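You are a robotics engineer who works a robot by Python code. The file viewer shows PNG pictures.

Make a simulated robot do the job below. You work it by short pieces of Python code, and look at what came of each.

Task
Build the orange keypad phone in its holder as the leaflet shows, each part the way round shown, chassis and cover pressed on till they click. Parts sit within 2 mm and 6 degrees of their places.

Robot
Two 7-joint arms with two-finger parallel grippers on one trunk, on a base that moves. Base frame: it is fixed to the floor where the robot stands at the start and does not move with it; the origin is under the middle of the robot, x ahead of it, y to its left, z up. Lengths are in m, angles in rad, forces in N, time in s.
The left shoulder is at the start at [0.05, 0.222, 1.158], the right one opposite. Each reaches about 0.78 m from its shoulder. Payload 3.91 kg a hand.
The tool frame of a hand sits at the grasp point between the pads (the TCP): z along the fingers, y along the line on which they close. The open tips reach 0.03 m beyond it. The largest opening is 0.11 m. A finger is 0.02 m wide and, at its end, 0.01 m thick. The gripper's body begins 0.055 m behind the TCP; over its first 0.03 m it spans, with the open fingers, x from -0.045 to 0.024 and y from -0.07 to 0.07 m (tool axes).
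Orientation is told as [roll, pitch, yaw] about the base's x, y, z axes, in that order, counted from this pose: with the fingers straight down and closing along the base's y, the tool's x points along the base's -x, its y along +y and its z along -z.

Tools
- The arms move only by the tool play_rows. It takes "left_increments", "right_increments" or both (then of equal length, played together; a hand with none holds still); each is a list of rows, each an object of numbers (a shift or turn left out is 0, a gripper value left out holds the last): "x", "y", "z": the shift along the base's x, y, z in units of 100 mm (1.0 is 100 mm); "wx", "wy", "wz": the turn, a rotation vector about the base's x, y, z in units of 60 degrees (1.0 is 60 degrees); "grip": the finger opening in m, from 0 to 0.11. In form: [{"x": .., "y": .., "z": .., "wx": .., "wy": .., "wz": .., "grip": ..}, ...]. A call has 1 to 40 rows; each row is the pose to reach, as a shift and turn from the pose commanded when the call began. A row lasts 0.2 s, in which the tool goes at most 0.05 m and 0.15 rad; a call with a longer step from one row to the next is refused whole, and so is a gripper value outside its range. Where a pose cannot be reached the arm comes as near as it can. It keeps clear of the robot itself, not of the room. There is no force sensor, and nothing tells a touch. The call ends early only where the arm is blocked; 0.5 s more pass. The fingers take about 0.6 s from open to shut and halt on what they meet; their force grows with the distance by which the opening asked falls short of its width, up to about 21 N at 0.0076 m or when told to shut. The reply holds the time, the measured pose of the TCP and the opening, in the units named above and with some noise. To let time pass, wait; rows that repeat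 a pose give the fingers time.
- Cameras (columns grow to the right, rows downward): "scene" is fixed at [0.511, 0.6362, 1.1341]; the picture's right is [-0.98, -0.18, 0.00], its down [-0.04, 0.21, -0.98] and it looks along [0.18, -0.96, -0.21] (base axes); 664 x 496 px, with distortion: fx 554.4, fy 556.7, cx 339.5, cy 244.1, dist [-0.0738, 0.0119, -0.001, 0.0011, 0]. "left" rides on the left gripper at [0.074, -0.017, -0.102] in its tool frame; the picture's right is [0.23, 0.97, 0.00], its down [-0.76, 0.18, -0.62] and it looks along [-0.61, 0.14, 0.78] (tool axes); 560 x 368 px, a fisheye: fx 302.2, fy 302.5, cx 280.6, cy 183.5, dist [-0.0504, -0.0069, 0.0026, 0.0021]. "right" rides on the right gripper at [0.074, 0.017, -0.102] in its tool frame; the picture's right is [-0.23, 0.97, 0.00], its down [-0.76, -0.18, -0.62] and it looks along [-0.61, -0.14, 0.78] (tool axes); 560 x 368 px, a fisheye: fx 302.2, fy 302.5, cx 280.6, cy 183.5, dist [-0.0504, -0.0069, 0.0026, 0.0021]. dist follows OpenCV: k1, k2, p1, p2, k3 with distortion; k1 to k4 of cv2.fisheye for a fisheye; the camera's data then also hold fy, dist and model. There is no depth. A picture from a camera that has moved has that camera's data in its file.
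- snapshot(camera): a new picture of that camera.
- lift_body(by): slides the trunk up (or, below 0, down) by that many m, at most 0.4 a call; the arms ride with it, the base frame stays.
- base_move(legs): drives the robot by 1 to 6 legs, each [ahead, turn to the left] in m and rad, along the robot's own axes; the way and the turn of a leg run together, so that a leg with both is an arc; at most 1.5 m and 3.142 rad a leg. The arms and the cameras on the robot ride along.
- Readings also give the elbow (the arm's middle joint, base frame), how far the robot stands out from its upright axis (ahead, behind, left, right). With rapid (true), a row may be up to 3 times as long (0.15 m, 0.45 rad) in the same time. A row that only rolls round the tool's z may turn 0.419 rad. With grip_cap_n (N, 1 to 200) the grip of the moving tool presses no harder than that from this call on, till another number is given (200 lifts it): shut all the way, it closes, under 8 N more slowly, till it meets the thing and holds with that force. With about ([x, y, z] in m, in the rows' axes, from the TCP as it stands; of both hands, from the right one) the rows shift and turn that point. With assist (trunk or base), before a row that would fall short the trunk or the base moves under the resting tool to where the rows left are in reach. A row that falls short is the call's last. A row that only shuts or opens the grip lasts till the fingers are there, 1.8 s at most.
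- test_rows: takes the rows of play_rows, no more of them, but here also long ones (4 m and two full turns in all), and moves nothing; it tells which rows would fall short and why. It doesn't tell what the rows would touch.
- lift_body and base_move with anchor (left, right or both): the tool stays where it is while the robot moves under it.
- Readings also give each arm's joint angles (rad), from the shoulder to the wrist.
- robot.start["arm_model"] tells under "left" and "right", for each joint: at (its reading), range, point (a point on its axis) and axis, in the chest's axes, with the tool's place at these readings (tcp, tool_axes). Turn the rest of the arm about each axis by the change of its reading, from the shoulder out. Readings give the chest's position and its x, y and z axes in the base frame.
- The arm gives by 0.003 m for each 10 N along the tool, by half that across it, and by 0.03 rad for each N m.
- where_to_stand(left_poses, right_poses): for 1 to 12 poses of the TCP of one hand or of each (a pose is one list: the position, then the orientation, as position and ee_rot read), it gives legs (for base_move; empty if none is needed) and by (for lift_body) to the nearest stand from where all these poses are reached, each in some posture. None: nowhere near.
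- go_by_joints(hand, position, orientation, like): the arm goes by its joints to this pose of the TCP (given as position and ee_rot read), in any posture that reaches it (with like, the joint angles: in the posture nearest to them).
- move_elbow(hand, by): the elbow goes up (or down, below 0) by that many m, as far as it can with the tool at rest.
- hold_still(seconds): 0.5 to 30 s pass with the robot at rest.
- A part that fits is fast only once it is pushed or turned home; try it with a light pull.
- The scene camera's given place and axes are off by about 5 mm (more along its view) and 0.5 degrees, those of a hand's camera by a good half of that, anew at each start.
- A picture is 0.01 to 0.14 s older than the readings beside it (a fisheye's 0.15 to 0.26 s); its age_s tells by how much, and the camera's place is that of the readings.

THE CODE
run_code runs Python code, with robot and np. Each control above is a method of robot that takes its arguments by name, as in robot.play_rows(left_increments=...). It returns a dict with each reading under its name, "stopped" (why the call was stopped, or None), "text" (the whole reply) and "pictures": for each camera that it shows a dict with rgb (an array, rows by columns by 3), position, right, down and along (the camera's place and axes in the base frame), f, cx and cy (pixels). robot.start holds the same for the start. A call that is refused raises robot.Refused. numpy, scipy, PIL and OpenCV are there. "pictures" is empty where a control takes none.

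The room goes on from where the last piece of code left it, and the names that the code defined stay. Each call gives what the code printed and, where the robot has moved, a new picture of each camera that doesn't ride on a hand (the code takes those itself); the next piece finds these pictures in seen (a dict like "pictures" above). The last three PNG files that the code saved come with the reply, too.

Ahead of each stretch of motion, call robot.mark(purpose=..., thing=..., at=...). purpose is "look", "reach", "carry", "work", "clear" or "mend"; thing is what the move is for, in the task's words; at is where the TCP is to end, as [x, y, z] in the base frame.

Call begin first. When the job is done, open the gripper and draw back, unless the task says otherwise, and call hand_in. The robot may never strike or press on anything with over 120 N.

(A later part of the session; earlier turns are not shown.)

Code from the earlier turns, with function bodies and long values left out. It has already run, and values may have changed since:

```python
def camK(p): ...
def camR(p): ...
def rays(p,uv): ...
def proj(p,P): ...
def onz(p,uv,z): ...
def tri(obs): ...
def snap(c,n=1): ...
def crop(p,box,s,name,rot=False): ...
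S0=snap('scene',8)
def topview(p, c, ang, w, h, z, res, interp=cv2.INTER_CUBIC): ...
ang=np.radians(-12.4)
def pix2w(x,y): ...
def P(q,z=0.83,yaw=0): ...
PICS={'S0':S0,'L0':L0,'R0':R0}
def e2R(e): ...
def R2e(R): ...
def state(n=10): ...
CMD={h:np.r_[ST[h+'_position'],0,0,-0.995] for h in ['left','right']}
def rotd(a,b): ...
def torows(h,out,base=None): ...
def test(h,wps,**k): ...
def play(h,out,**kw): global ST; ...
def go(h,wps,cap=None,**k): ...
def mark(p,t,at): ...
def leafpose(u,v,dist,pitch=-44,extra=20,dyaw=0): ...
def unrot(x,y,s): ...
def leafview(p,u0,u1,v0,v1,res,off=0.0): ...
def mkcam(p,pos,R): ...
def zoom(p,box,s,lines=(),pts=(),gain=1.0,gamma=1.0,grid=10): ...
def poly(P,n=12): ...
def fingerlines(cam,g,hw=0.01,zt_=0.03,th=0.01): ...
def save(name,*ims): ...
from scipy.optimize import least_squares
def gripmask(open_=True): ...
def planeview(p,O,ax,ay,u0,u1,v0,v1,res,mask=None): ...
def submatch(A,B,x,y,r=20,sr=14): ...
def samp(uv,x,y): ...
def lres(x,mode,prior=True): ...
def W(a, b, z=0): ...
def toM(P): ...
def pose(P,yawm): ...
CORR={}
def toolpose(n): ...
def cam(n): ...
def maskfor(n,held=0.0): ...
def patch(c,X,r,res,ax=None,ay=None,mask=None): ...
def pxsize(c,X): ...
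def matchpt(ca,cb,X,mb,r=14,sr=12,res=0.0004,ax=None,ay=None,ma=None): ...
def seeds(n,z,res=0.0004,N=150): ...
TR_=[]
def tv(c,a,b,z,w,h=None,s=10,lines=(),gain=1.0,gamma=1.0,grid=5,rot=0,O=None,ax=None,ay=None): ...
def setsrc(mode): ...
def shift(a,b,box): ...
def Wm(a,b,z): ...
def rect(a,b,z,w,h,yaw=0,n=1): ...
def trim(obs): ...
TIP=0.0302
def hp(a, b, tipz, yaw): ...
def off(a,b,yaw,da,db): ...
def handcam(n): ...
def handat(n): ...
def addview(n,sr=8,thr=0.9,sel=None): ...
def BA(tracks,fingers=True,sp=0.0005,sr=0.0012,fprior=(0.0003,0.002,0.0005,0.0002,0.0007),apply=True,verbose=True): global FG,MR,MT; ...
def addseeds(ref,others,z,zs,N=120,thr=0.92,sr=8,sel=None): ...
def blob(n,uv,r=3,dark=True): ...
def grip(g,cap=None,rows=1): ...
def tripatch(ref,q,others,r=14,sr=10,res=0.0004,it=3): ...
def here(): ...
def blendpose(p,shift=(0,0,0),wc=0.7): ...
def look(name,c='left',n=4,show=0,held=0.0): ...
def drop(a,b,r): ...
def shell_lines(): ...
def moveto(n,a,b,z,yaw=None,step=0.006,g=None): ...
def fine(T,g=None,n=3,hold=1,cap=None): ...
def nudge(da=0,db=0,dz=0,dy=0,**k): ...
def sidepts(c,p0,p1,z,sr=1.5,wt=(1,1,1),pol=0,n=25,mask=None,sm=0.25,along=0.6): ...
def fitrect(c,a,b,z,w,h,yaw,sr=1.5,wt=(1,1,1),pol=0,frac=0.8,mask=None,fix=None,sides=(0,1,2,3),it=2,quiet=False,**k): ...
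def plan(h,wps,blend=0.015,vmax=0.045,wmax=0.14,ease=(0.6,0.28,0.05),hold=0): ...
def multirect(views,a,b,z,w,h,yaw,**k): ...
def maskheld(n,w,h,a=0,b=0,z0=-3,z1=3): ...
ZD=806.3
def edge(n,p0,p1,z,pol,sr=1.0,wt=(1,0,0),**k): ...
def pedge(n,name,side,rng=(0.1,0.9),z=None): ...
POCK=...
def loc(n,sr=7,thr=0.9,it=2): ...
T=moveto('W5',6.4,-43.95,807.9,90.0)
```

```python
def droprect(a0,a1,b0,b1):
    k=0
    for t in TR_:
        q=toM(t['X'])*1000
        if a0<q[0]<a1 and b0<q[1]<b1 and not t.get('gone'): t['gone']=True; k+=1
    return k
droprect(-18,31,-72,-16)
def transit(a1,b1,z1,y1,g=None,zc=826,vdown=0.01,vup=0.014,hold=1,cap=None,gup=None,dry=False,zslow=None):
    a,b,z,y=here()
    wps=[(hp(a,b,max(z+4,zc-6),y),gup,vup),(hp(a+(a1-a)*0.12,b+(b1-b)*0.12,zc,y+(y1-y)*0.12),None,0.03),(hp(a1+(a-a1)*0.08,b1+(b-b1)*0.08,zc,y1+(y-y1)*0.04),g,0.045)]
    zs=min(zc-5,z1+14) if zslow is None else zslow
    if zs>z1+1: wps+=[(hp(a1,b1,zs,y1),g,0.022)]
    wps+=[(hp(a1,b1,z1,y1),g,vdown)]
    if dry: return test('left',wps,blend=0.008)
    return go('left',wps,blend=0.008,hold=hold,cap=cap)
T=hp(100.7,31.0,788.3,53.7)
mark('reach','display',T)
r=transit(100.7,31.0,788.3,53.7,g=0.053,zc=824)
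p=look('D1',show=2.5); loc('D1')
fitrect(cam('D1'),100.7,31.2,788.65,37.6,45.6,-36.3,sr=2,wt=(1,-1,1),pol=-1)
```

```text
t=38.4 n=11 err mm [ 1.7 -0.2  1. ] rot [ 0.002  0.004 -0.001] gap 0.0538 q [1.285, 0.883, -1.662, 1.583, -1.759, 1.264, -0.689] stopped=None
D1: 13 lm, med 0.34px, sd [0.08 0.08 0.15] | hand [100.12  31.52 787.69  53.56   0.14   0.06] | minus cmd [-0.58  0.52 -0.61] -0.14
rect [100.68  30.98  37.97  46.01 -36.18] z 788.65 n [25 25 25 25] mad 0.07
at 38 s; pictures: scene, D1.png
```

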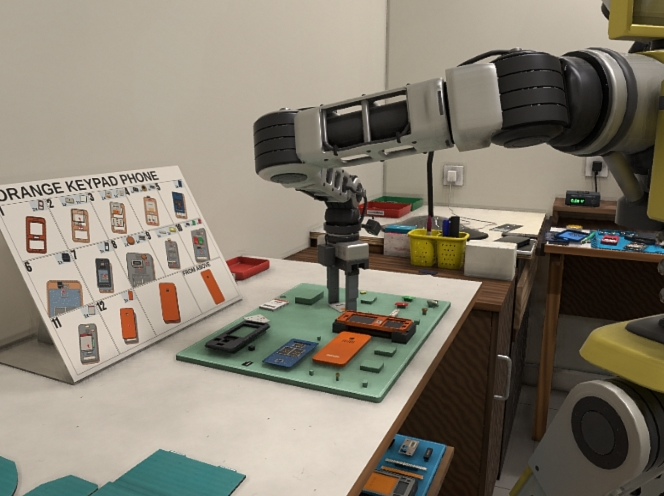

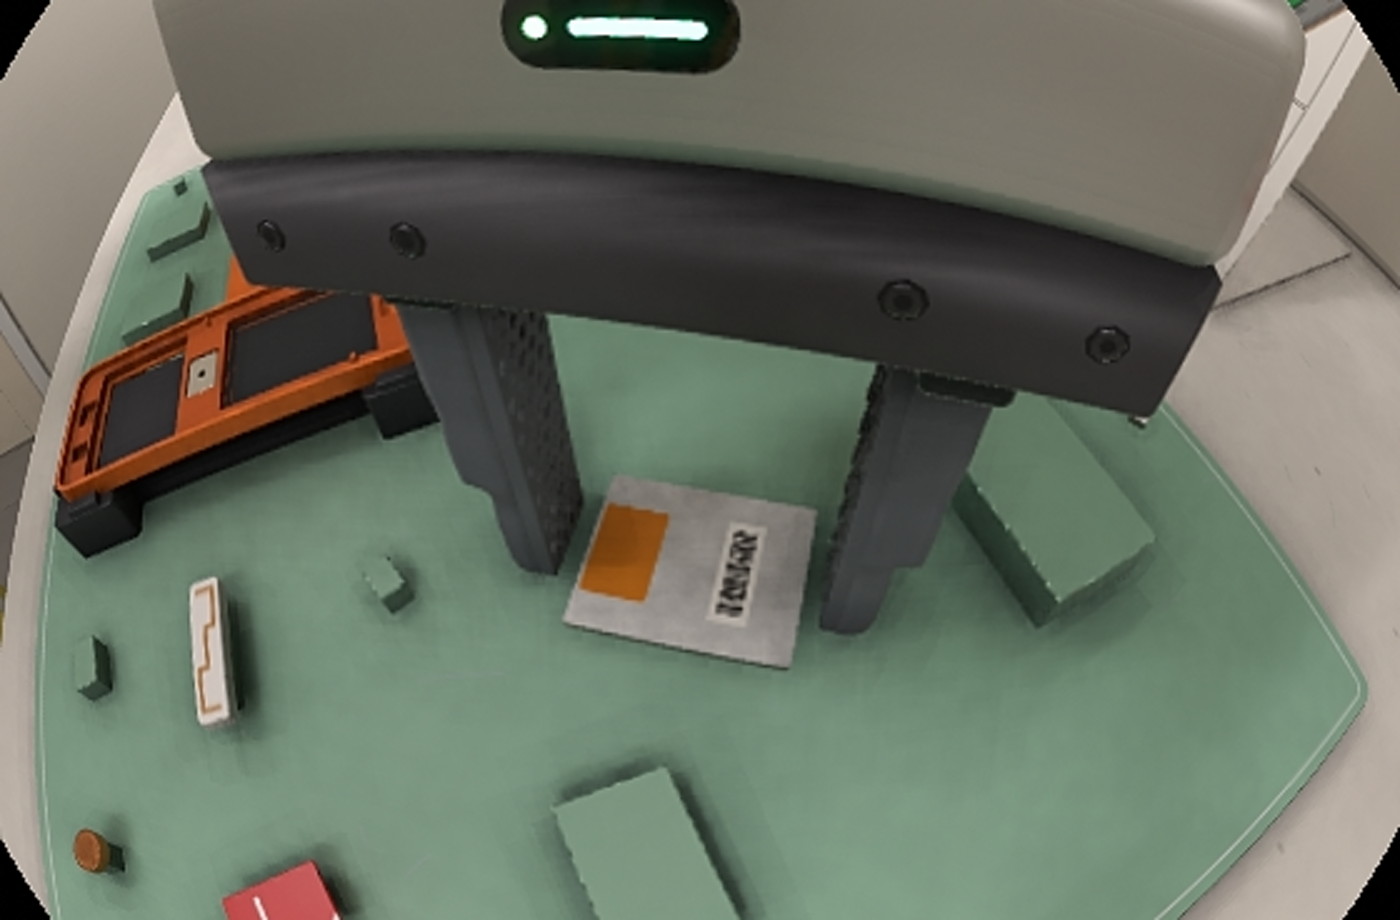

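```python
r=grip(0.041,cap=5)
p=look('D2')
for n in['D1','D2']: fitrect(handcam(n),0,0,0.95,45.6,37.6,0,sr=2,wt=(1,1,1),pol=-1,sides=(0,2))
save('a.png',tv(handcam('D1'),0,0,0.95,70,50,s=10,gain=1.2),tv(handcam('D2'),0,0,0.95,70,50,s=10,gain=1.2))
```

```text
t=39.4 n=1 err mm [ 1.6 -0.2  1. ] rot [ 0.     0.003 -0.001] gap 0.0457 q [1.285, 0.883, -1.662, 1.583, -1.761, 1.264, -0.689] stopped=None
rect [ 0.   -0.75 45.6  38.01  0.34] z 0.95 n [25  0 23  0] mad 0.07
rect [ 0.   -0.58 45.6  38.04  0.29] z 0.95 n [25  0 25  0] mad 0.07
at 39 s; pictures: scene, a.png
```

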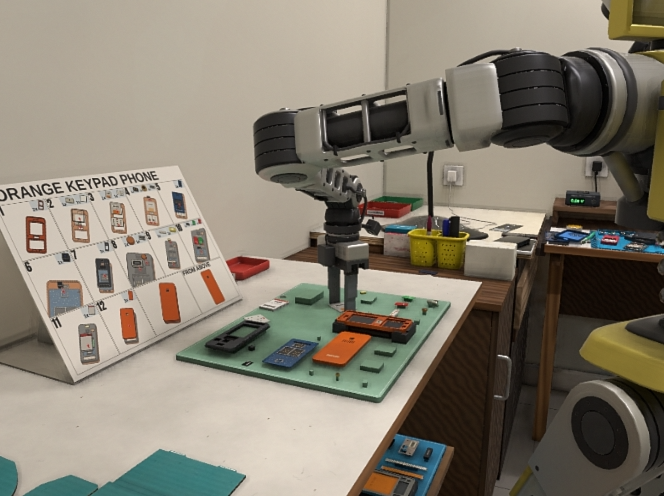

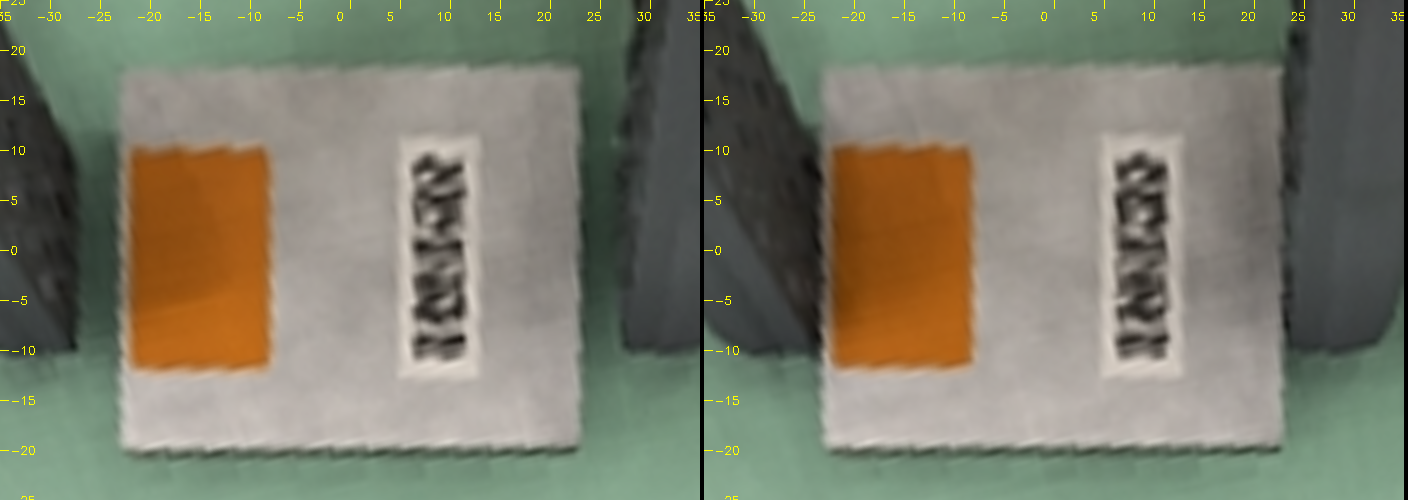

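```python
drop(100.7,31,36)
T=hp(5.6,-44.1,810.8,89.8)
mark('carry','display',T)
r=transit(5.6,-44.1,810.8,89.8,zc=825,vdown=0.006,vup=0.012)
p=look('D3'); maskheld('D3',48,40); loc('D3')
fitrect(handcam('D3'),0,-0.6,0.95,45.6,37.8,0,sr=1.5,wt=(0,0,1),pol=-1)
save('a.png',tv(cam('D3'),6.5,-43,ZD,60,64,s=16,gain=1.3,gamma=0.8,lines=shell_lines()))
```

```text
t=42.1 n=13 err mm [ 0.9 -0.3 -0.6] rot [0.002 0.003 0.   ] gap 0.0457 q [1.253, 1.222, -1.682, 2.112, -1.883, 1.281, 0.147] stopped=None
D3: 33 lm, med 0.13px, sd [0.07 0.07 0.09] | hand [  5.55 -43.69 810.13  89.76   0.16  -0.03] | minus cmd [-0.05  0.41 -0.67] -0.04
rect [-0.33 -0.64 46.02 38.27  0.27] z 0.95 n [25 25 25 25] mad 0.09
at 42 s; pictures: scene, a.png
```

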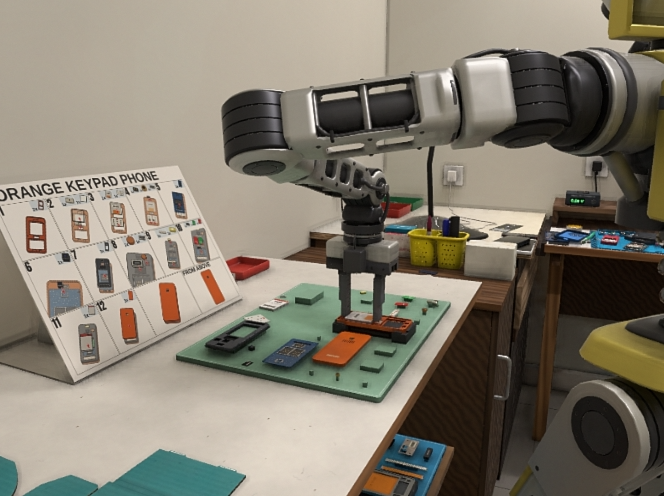

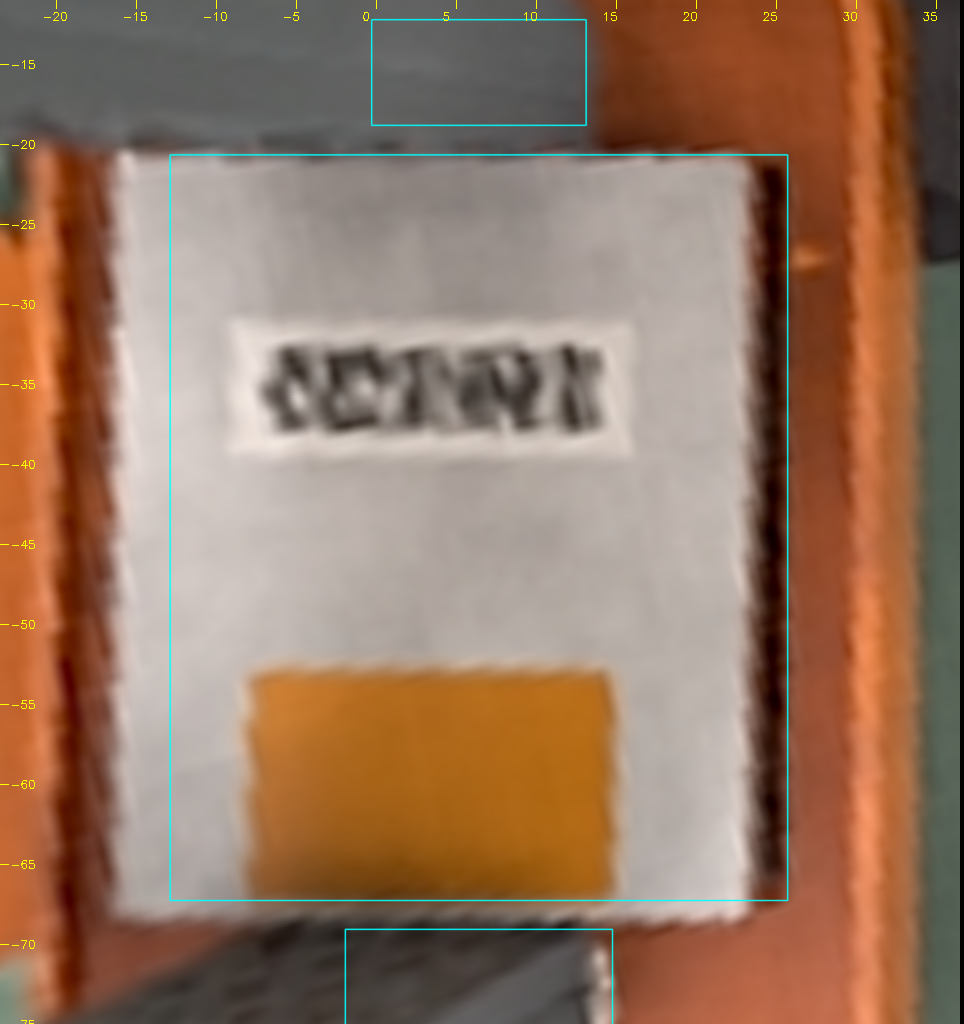

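```python
r=fine(moveto('D3',5.7,-43.7,807.5),n=3,hold=1)
p=look('D4'); maskheld('D4',48,40); h=loc('D4')
x=fitrect(handcam('D4'),0,-0.6,0.95,45.6,37.8,0,sr=1.5,wt=(0,0,1),pol=-1)
c=off(h[0],h[1],h[3],x[0],x[1]); print('part at',c)
if abs(c[0]-6.35)<0.35 and abs(c[1]+44.0)<0.35:
    mark('clear','display',CMD['left'])
    r=grip(0.049,rows=2)
    p=look('D5'); maskheld('D5',48,40); loc('D5'); n='D5'
    fitrect(cam(n),6.4,-44,806.3,37.8,45.6,0,sr=1.5,wt=(0,0,1),pol=-1)
else: n='D4'
save('a.png',tv(cam(n),6.5,-43,ZD,60,64,s=16,gain=1.3,gamma=0.8,lines=shell_lines()))
```

```text
t=43.0 n=4 err mm [ 1.1  0.  -0.5] rot [0.002 0.003 0.   ] gap 0.0457 q [1.248, 1.22, -1.684, 2.108, -1.888, 1.276, 0.147] stopped=None
D4: 31 lm, med 0.13px, sd [0.07 0.07 0.1 ] | hand [  5.32 -43.74 807.69  89.73   0.16  -0.03] | minus cmd [-0.43  0.37 -0.48] -0.07
rect [-0.32 -0.64 46.05 38.28  0.28] z 0.95 n [25 25 25 25] mad 0.09
part at (np.float64(5.963292284952026), np.float64(-44.06719502721399))
at 43 s; pictures: scene, a.png
```

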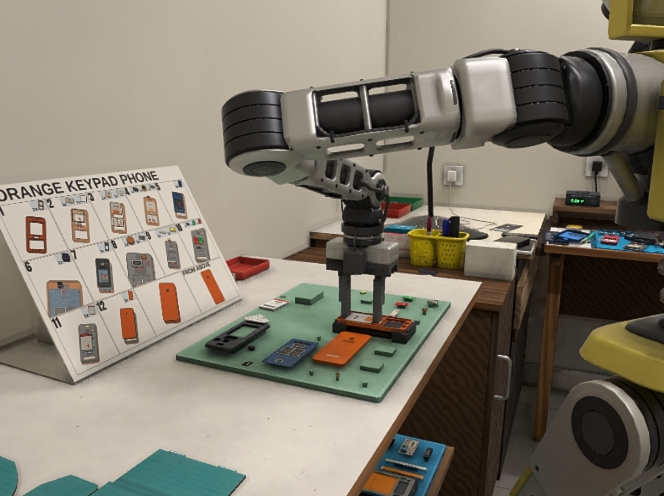

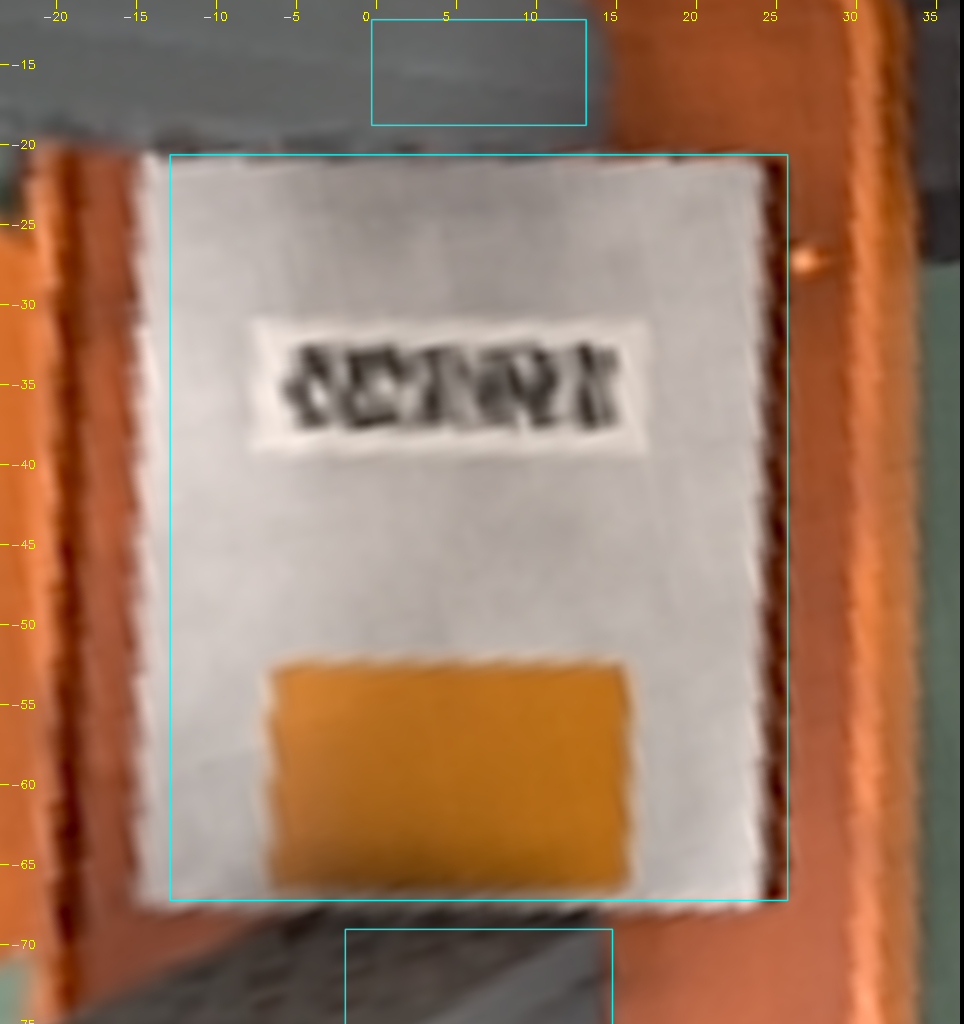

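```python
r=nudge(0.5,0.05,-0.2,n=1,hold=1)
p=look('D4'); maskheld('D4',48,40); h=loc('D4')
x=fitrect(handcam('D4'),0,-0.6,0.95,45.6,37.8,0,sr=1.5,wt=(0,0,1),pol=-1)
c=off(h[0],h[1],h[3],x[0],x[1]); print('part at',c)
if abs(c[0]-6.35)<0.35 and abs(c[1]+44.0)<0.35:
    mark('clear','display',CMD['left'])
    r=grip(0.049,rows=2)
    p=look('D5'); maskheld('D5',48,40); loc('D5'); n='D5'
    fitrect(cam(n),6.4,-44,806.3,37.8,45.6,0,sr=1.5,wt=(0,0,1),pol=-1)
else: n='D4'
save('a.png',tv(cam(n),6.5,-43,ZD,60,64,s=16,gain=1.3,gamma=0.8,lines=shell_lines()))
```

```text
t=43.5 n=2 err mm [ 1.5  0.9 -0.7] rot [0.002 0.003 0.   ] gap 0.0457 q [1.248, 1.216, -1.684, 2.107, -1.888, 1.278, 0.147] stopped=None
D4: 31 lm, med 0.11px, sd [0.07 0.07 0.1 ] | hand [  5.38 -43.71 807.64  89.72   0.14  -0.02] | minus cmd [-0.87  0.35 -0.33] -0.08
rect [-0.32 -0.64 46.05 38.28  0.26] z 0.95 n [25 25 25 25] mad 0.09
part at (np.float64(6.021775131700128), np.float64(-44.03077171063758))
t=44.1 n=2 err mm [ 1.6  0.8 -0.6] rot [0.002 0.003 0.   ] gap 0.0486 q [1.25, 1.216, -1.684, 2.107, -1.888, 1.278, 0.147] stopped=None
D5: 27 lm, med 0.10px, sd [0.07 0.07 0.1 ] | hand [  6.28 -43.37 807.65  89.71   0.15   0.  ] | minus cmd [ 0.03  0.69 -0.32] -0.09
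rect [  6.35 -44.14  37.93  46.05  -0.74] z 806.3 n [25 25 25 25] mad 0.1
at 44 s; pictures: scene, a.png
```

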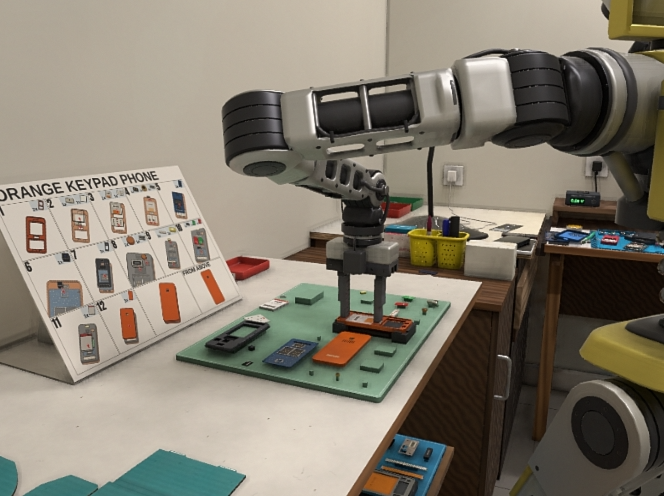

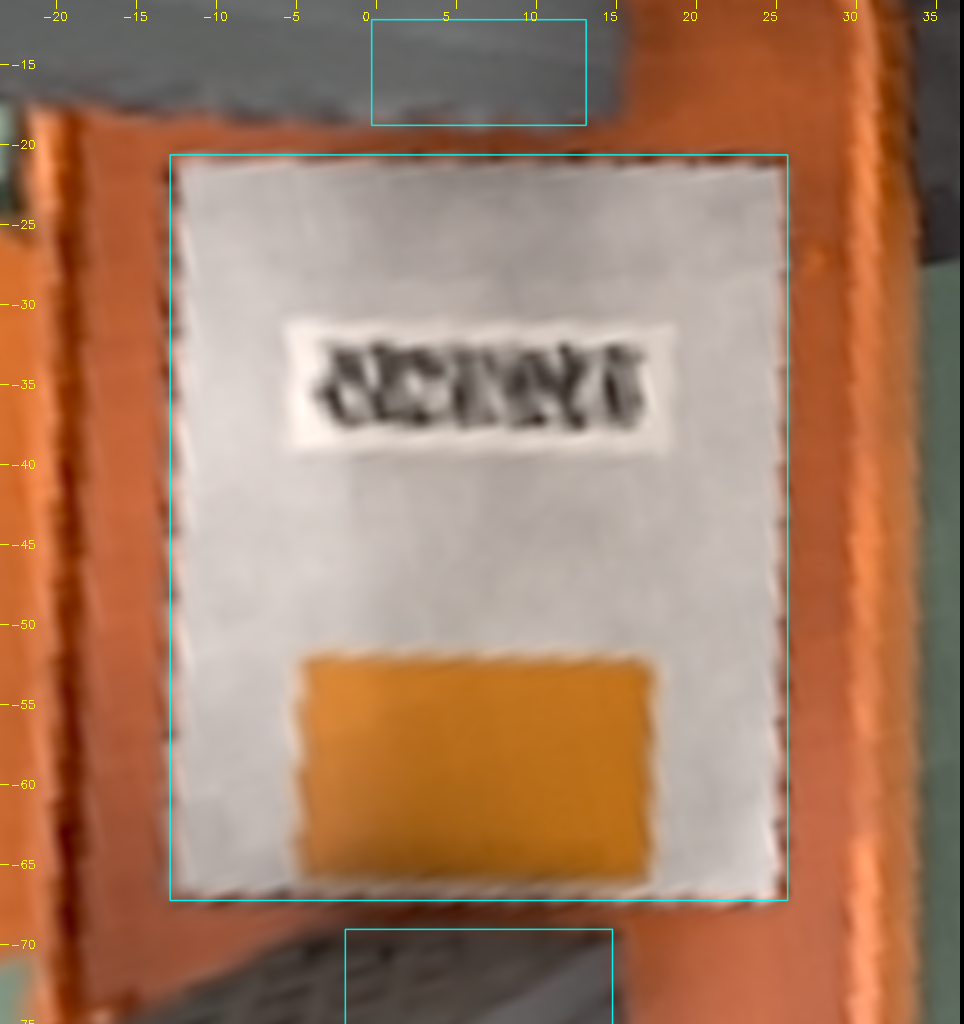

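```python
def addflat(n,pts,z):
    c=cam(n)
    for a,b in pts: X=Wm(a,b,z); TR_.append(dict(ref=n,obs={n:proj(c,X)[0]},X=X,single=True))
addflat('D5',[(-4.6,-52),(17.3,-52.2),(-3,-35),(16,-35.5),(6,-35)],806.3)
print(multirect(['N1','N2','W1','M1'],-30,137,789.1,41.5,33.5,-123.5,sr=2.5,wt=(1,0,1),pol=-1))
save('a.png',tv(cam('W1'),-30,137,789.1,80,s=8,grid=10),tv(cam('N2'),-30,137,789.1,80,s=8,grid=10))
crop(S0,(235,300,305,335),16,'b.png')
```

```text
N1 [ -28.97  138.     39.74   33.57 -124.28]
  N2 [ -28.93  138.09   39.87   33.52 -123.63]
  W1 [ -30.31  135.87   42.36   33.64 -123.97]
  M1 [ -29.53  136.73   42.08   34.05 -124.86]
centre [-29.47 135.84 790.89] [[0.1, -0.7], [-0.2, -0.4], [-0.6, -0.1], [0.2, 0.3]]
[-29.47043815 135.8419453  790.88614255]
at 44 s; pictures: a.png, b.png
```

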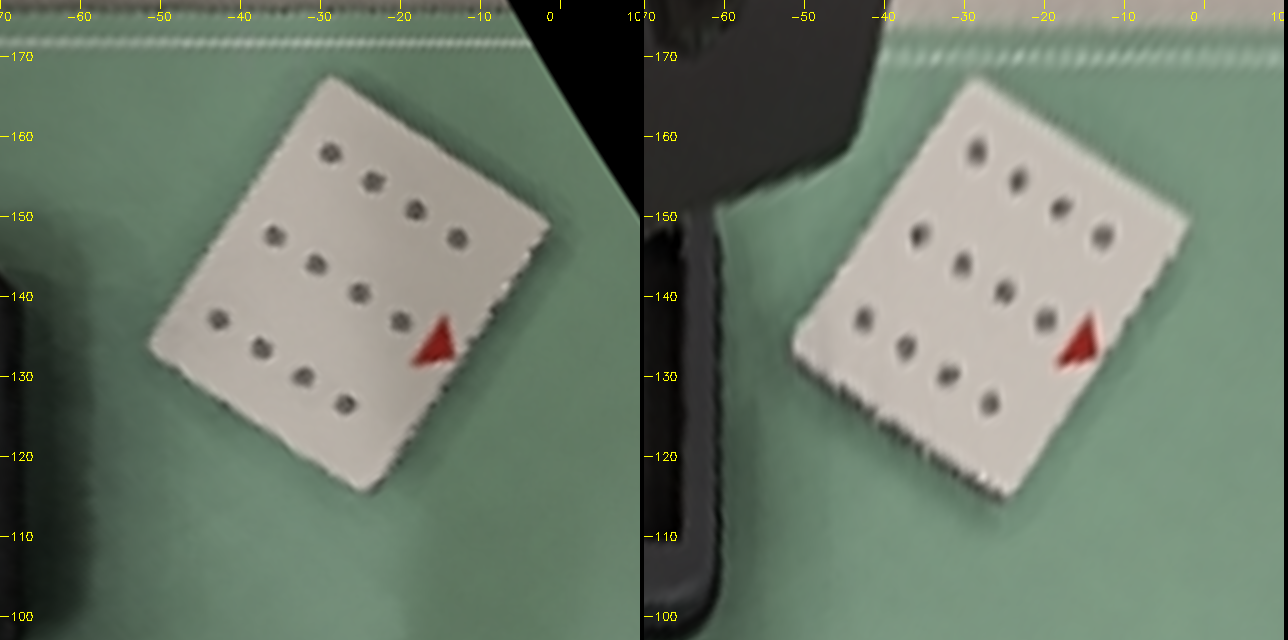

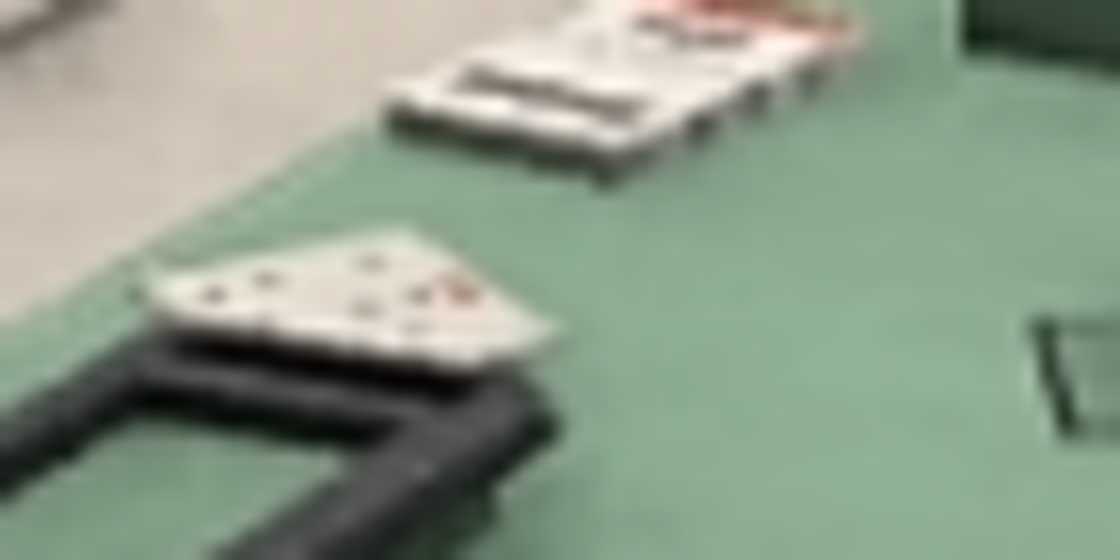

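```python
x=multirect(['N1','N2','W1','M1'],-26.5,141.4,789.1,41.6,33.6,-123.9,sr=1.5,wt=(1,0,1),pol=-1)
transit(-26.5,141.3,788.9,56.1,g=0.049,zc=826,dry=True)
mark('reach','keypad',hp(-26.5,141.3,788.9,56.1))
r=transit(-26.5,141.3,788.9,56.1,g=0.049,zc=826)
p=look('K1',show=2.5); h=loc('K1')
fitrect(cam('K1'),-26.5,141.4,789.1,41.6,33.6,-123.9,sr=1.5,wt=(1,0,1),pol=-1)
```

```text
N1 [ -26.79  141.24   41.52   33.6  -123.92]
  N2 [ -26.83  141.23   41.76   33.5  -123.79]
  W1 [ -26.59  141.4    41.34   33.66 -123.77]
  M1 [ -26.47  141.2    41.57   34.12 -124.29]
centre [-26.67 141.48 788.82] [[-0.0, -0.0], [-0.0, -0.1], [0.0, -0.1], [0.1, 0.0]]
11 rows: every row is in reach
t=46.6 n=12 err mm [ 0.2  0.2 -0.4] rot [ 0.001 -0.    -0.001] gap 0.0486 q [1.271, 1.138, -1.655, 1.37, -1.628, 1.199, -1.136] stopped=None
K1: 17 lm, med 0.14px, sd [0.07 0.06 0.15] | hand [-26.77 141.13 788.77  55.82   0.01  -0.04] | minus cmd [-0.27 -0.17 -0.13] -0.28
rect [ -26.63  141.36   41.28   33.66 -124.05] z 789.1 n [25 25 25 25] mad 0.1
at 47 s; pictures: scene, K1.png
```

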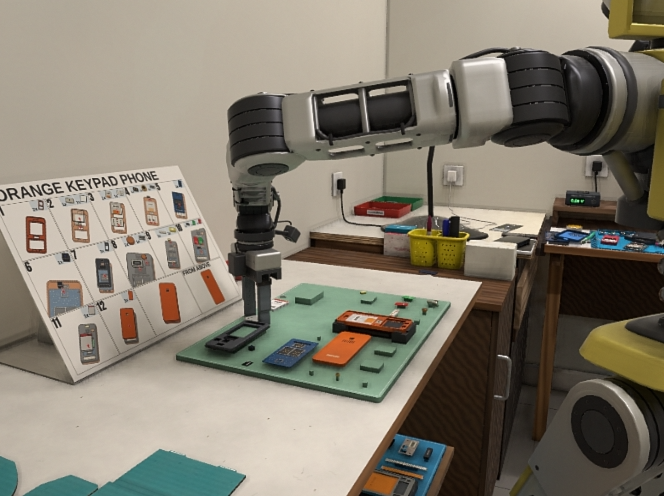

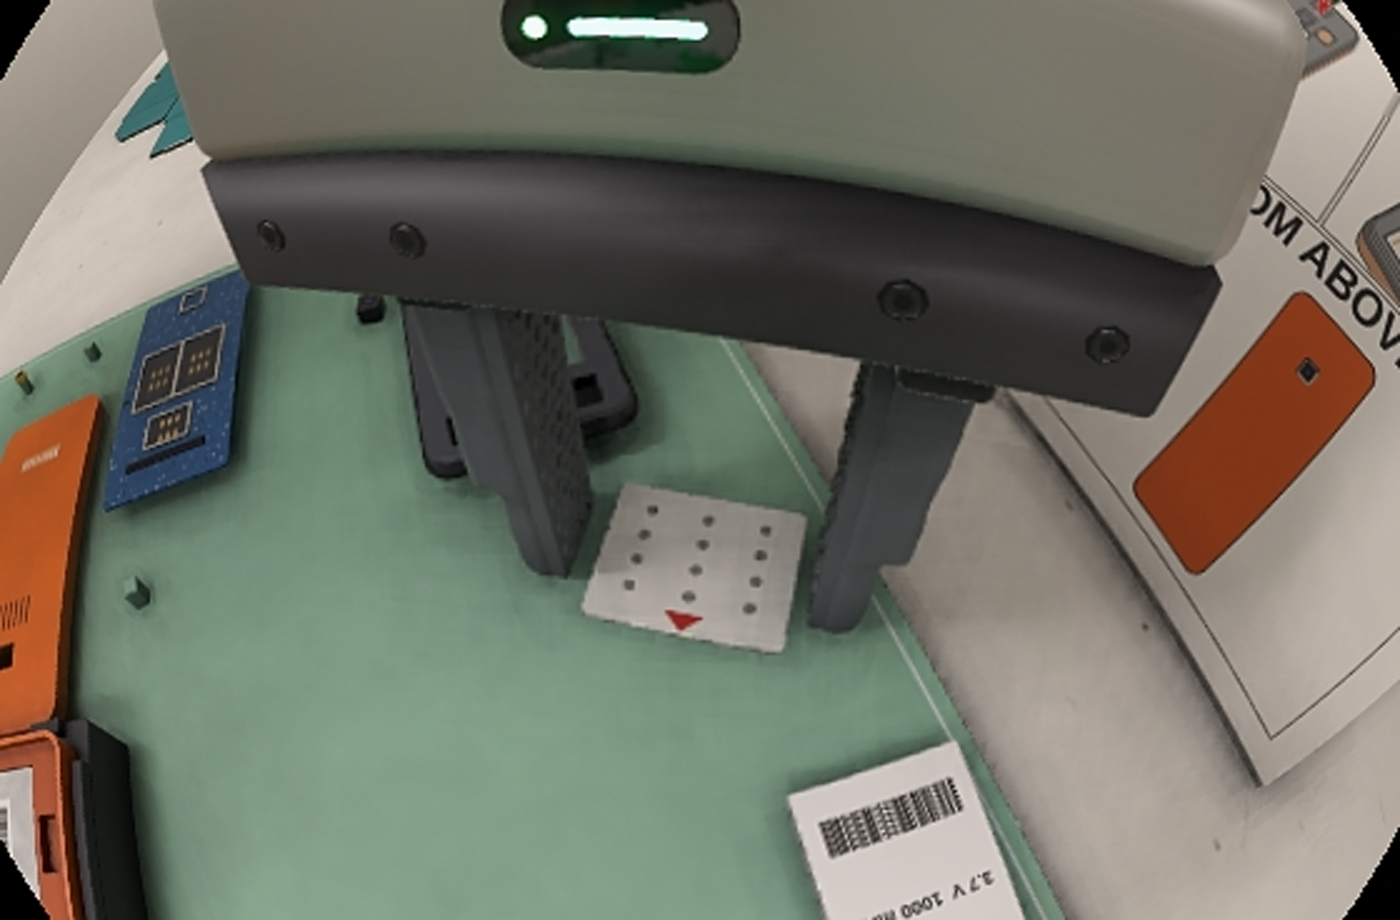

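```python
r=nudge(0,0,-0.6,n=1,hold=0,g=0.0455)
r=grip(0.037,cap=5)
p=look('K2'); h=loc('K2')
for n in['K1','K2']: fitrect(handcam(n),0,0,788.85-handat(n)[2],41.5,33.6,0,sr=1.5,wt=(1,0,1),pol=-1)
save('a.png',tv(handcam('K1'),0,0,0.5,70,50,s=10,gain=1.2),tv(handcam('K2'),0,0,0.5,70,50,s=10,gain=1.2))
```

```text
t=47.2 n=1 err mm [ 0.1 -0.5  0.8] rot [ 0.001 -0.    -0.001] gap 0.0457 q [1.267, 1.136, -1.655, 1.37, -1.628, 1.197, -1.136] stopped=None
t=48.4 n=1 err mm [ 0.1 -0.5  0.8] rot [ 0.001 -0.    -0.001] gap 0.0416 q [1.267, 1.136, -1.655, 1.37, -1.628, 1.196, -1.136] stopped=None
K2: 13 lm, med 0.43px, sd [0.08 0.09 0.2 ] | hand [-26.67 141.27 787.57  55.83  -0.02  -0.03] | minus cmd [-0.17 -0.03 -0.73] -0.27
rect [ 0.24  0.15 41.36 33.71  0.13] z 0.08000000000004093 n [25 25 25 25] mad 0.09
rect [-0.28  0.2  41.53 33.81  0.19] z 1.2799999999999727 n [25 25 25 25] mad 0.11
at 48 s; pictures: scene, a.png
```

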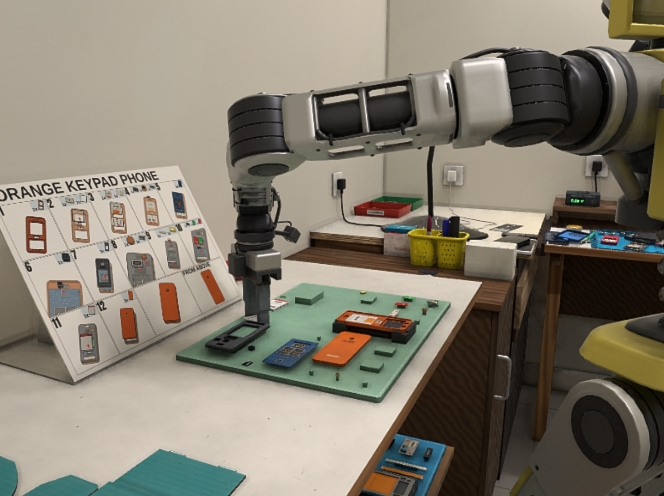

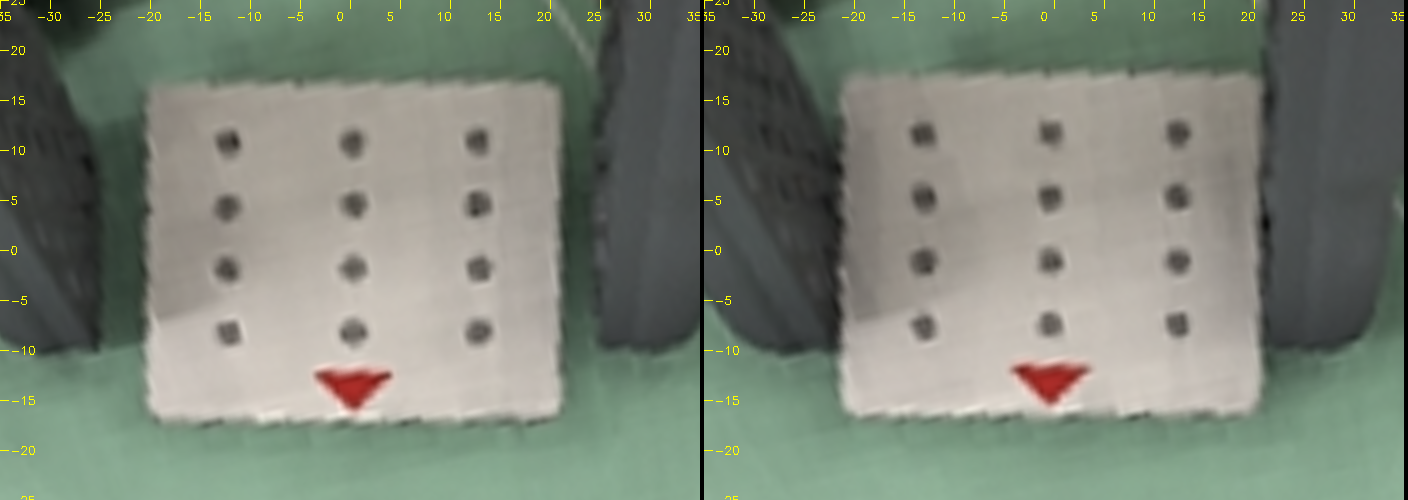

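```python
drop(-26.5,141.4,34)
transit(6.1,-98.7,813,179.9,zc=828,dry=True)
mark('carry','keypad',hp(6.1,-98.7,810,179.9))
r=transit(6.1,-98.7,813,179.9,zc=828,vdown=0.006,vup=0.012)
p=look('K3',show=2.5); maskheld('K3',44,36); h=loc('K3')
x=fitrect(handcam('K3'),-0.28,0.2,1.28,41.5,33.7,0,sr=1.5,wt=(0,0,1),pol=-1)
save('a.png',tv(cam('K3'),6.5,-80,ZD,64,104,s=11,gain=1.3,gamma=0.8,lines=shell_lines()))
```

```text
22 rows: every row is in reach
t=53.3 n=24 err mm [ 0.6  0.6 -1.3] rot [0.    0.002 0.002] gap 0.0416 q [1.206, 1.192, -1.669, 2.281, -1.965, 1.335, 1.92] stopped=None
K3: 26 lm, med 0.31px, sd [0.07 0.06 0.07] | hand [  5.65 -98.4  812.36 179.93   0.07  -0.03] | minus cmd [-0.45  0.3  -0.64] 0.03
rect [-0.28  0.1  41.46 34.34  0.26] z 1.28 n [25 25 25 25] mad 0.13
at 53 s; pictures: scene, K3.png, a.png
```

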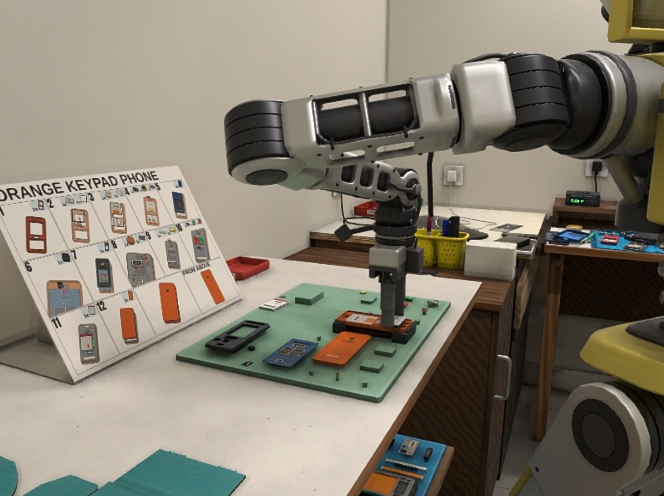

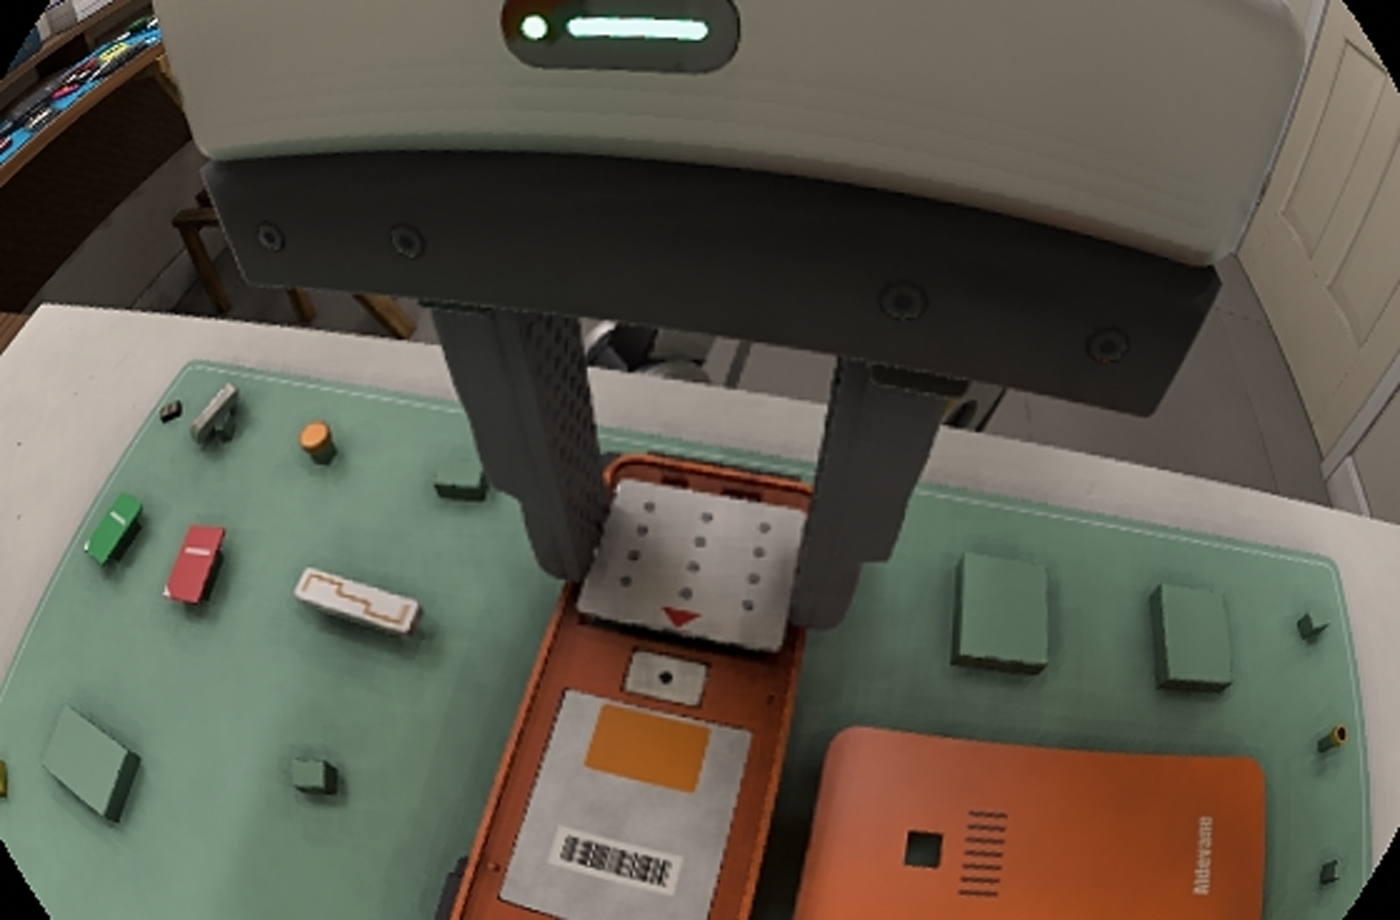

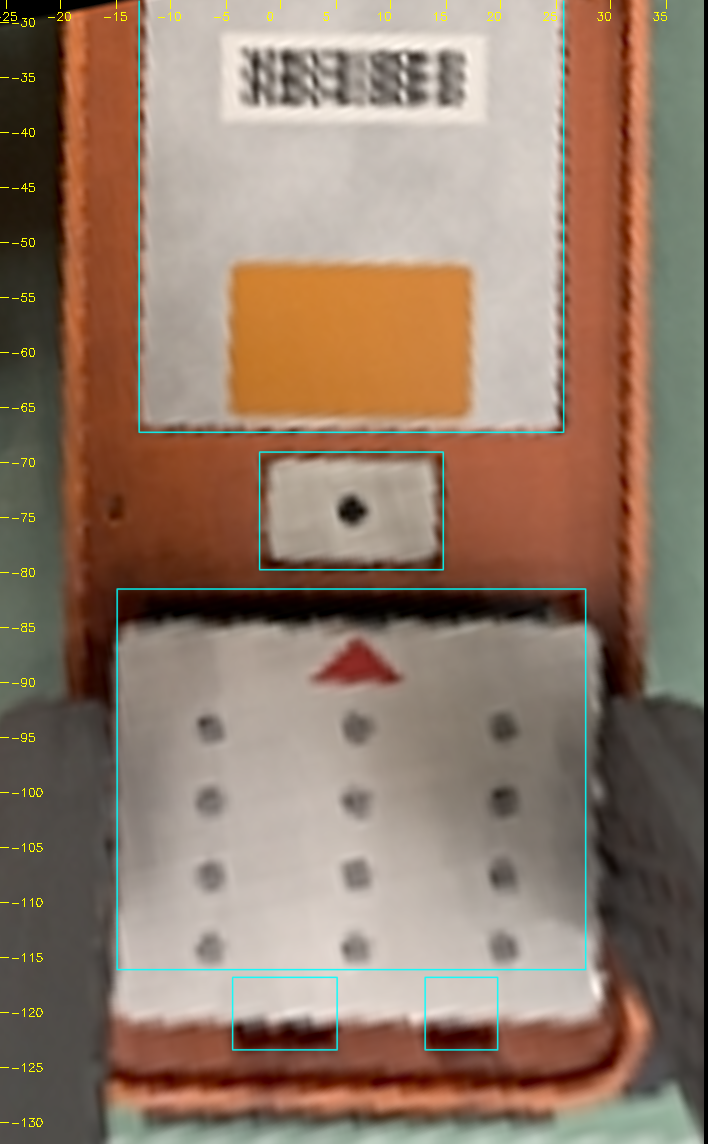

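```python
addflat('K3',[(6.55,-74.3),(-4.5,-65.7),(17.4,-65.7)],806.3)
r=fine(moveto('K3',6.15,-98.65,809.5,179.85),n=3,hold=1)
p=look('K4'); maskheld('K4',44,36); h=loc('K4')
x=fitrect(handcam('K4'),-0.28,0.2,1.28,41.5,33.7,0,sr=1.5,wt=(0,0,1),pol=-1)
c=off(h[0],h[1],h[3],x[0],x[1]); print('part at',c,h[3]+x[4])
save('a.png',tv(cam('K4'),6.5,-98,ZD,64,64,s=14,gain=1.5,gamma=0.8,lines=shell_lines()))
```

```text
t=54.2 n=4 err mm [ 1.7  0.1 -0.1] rot [0.    0.002 0.003] gap 0.0416 q [1.203, 1.189, -1.67, 2.276, -1.969, 1.332, 1.92] stopped=None
K4: 30 lm, med 0.32px, sd [0.06 0.06 0.07] | hand [  5.96 -97.84 809.77 179.88   0.05  -0.01] | minus cmd [-0.64  1.11 -0.37] 0.06
rect [-0.27  0.13 41.47 34.14  0.07] z 1.28 n [25 25 25 25] mad 0.14
part at (np.float64(6.231376070044253), np.float64(-97.97186875536)) 179.95394181607426
at 54 s; pictures: scene, a.png
```

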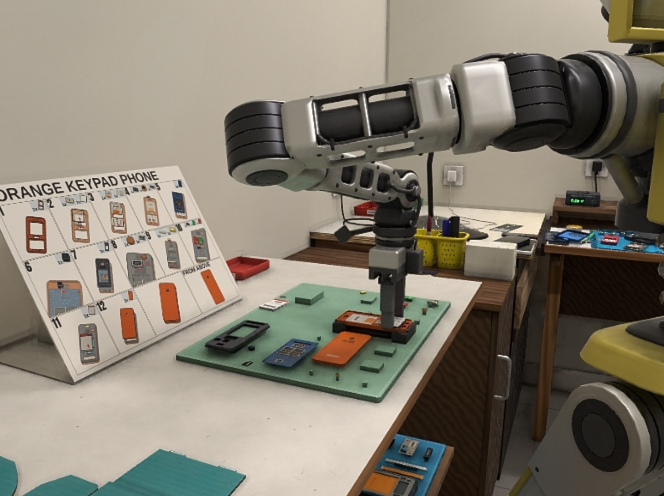

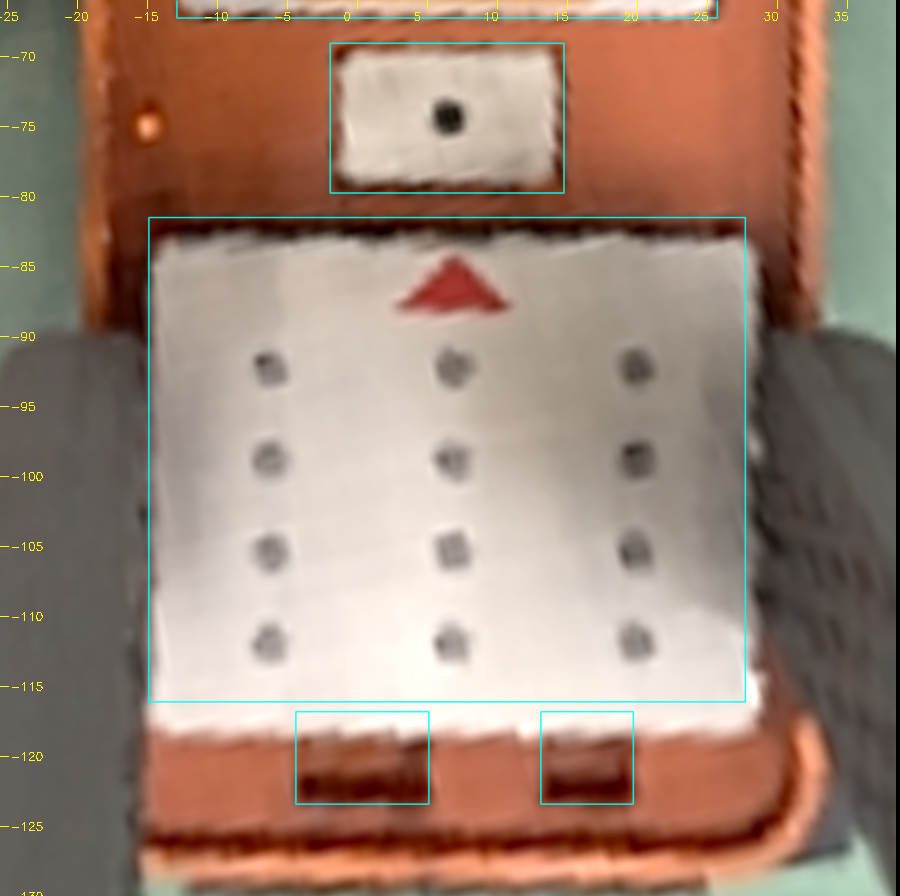

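```python
r=nudge(0.15,-0.8,0,n=1,hold=2)
p=look('K4'); maskheld('K4',44,36); h=loc('K4')
x=fitrect(handcam('K4'),-0.28,0.2,1.28,41.5,33.7,0,sr=1.5,wt=(0,0,1),pol=-1)
c=off(h[0],h[1],h[3],x[0],x[1]); print('part at',c,h[3]+x[4]); n='K4'
if abs(c[0]-6.4)<0.3 and abs(c[1]+98.75)<0.3:
    mark('clear','keypad',CMD['left'])
    r=grip(0.0465,rows=2)
    p=look('K5'); maskheld('K5',44,36); loc('K5'); n='K5'
    fitrect(cam(n),6.4,-98.8,806.0,41.6,33.6,0,sr=1.5,wt=(0,0,1),pol=-1)
save('a.png',tv(cam(n),6.5,-98,ZD,64,64,s=14,gain=1.5,gamma=0.8,lines=shell_lines()))
```

```text
t=54.9 n=3 err mm [ 2.4 -0.  -0.1] rot [-0.    -0.001  0.002] gap 0.0416 q [1.201, 1.187, -1.67, 2.276, -1.972, 1.333, 1.923] stopped=None
K4: 29 lm, med 0.28px, sd [0.06 0.06 0.07] | hand [  6.02 -97.91 809.78 179.91   0.06   0.1 ] | minus cmd [-0.73  1.84 -0.36] 0.09
rect [-0.26  0.12 41.45 34.17  0.13] z 1.28 n [25 25 25 25] mad 0.14
part at (np.float64(6.28475064220778), np.float64(-98.0300678105762)) 180.04199827134158
at 55 s; pictures: scene, a.png
```

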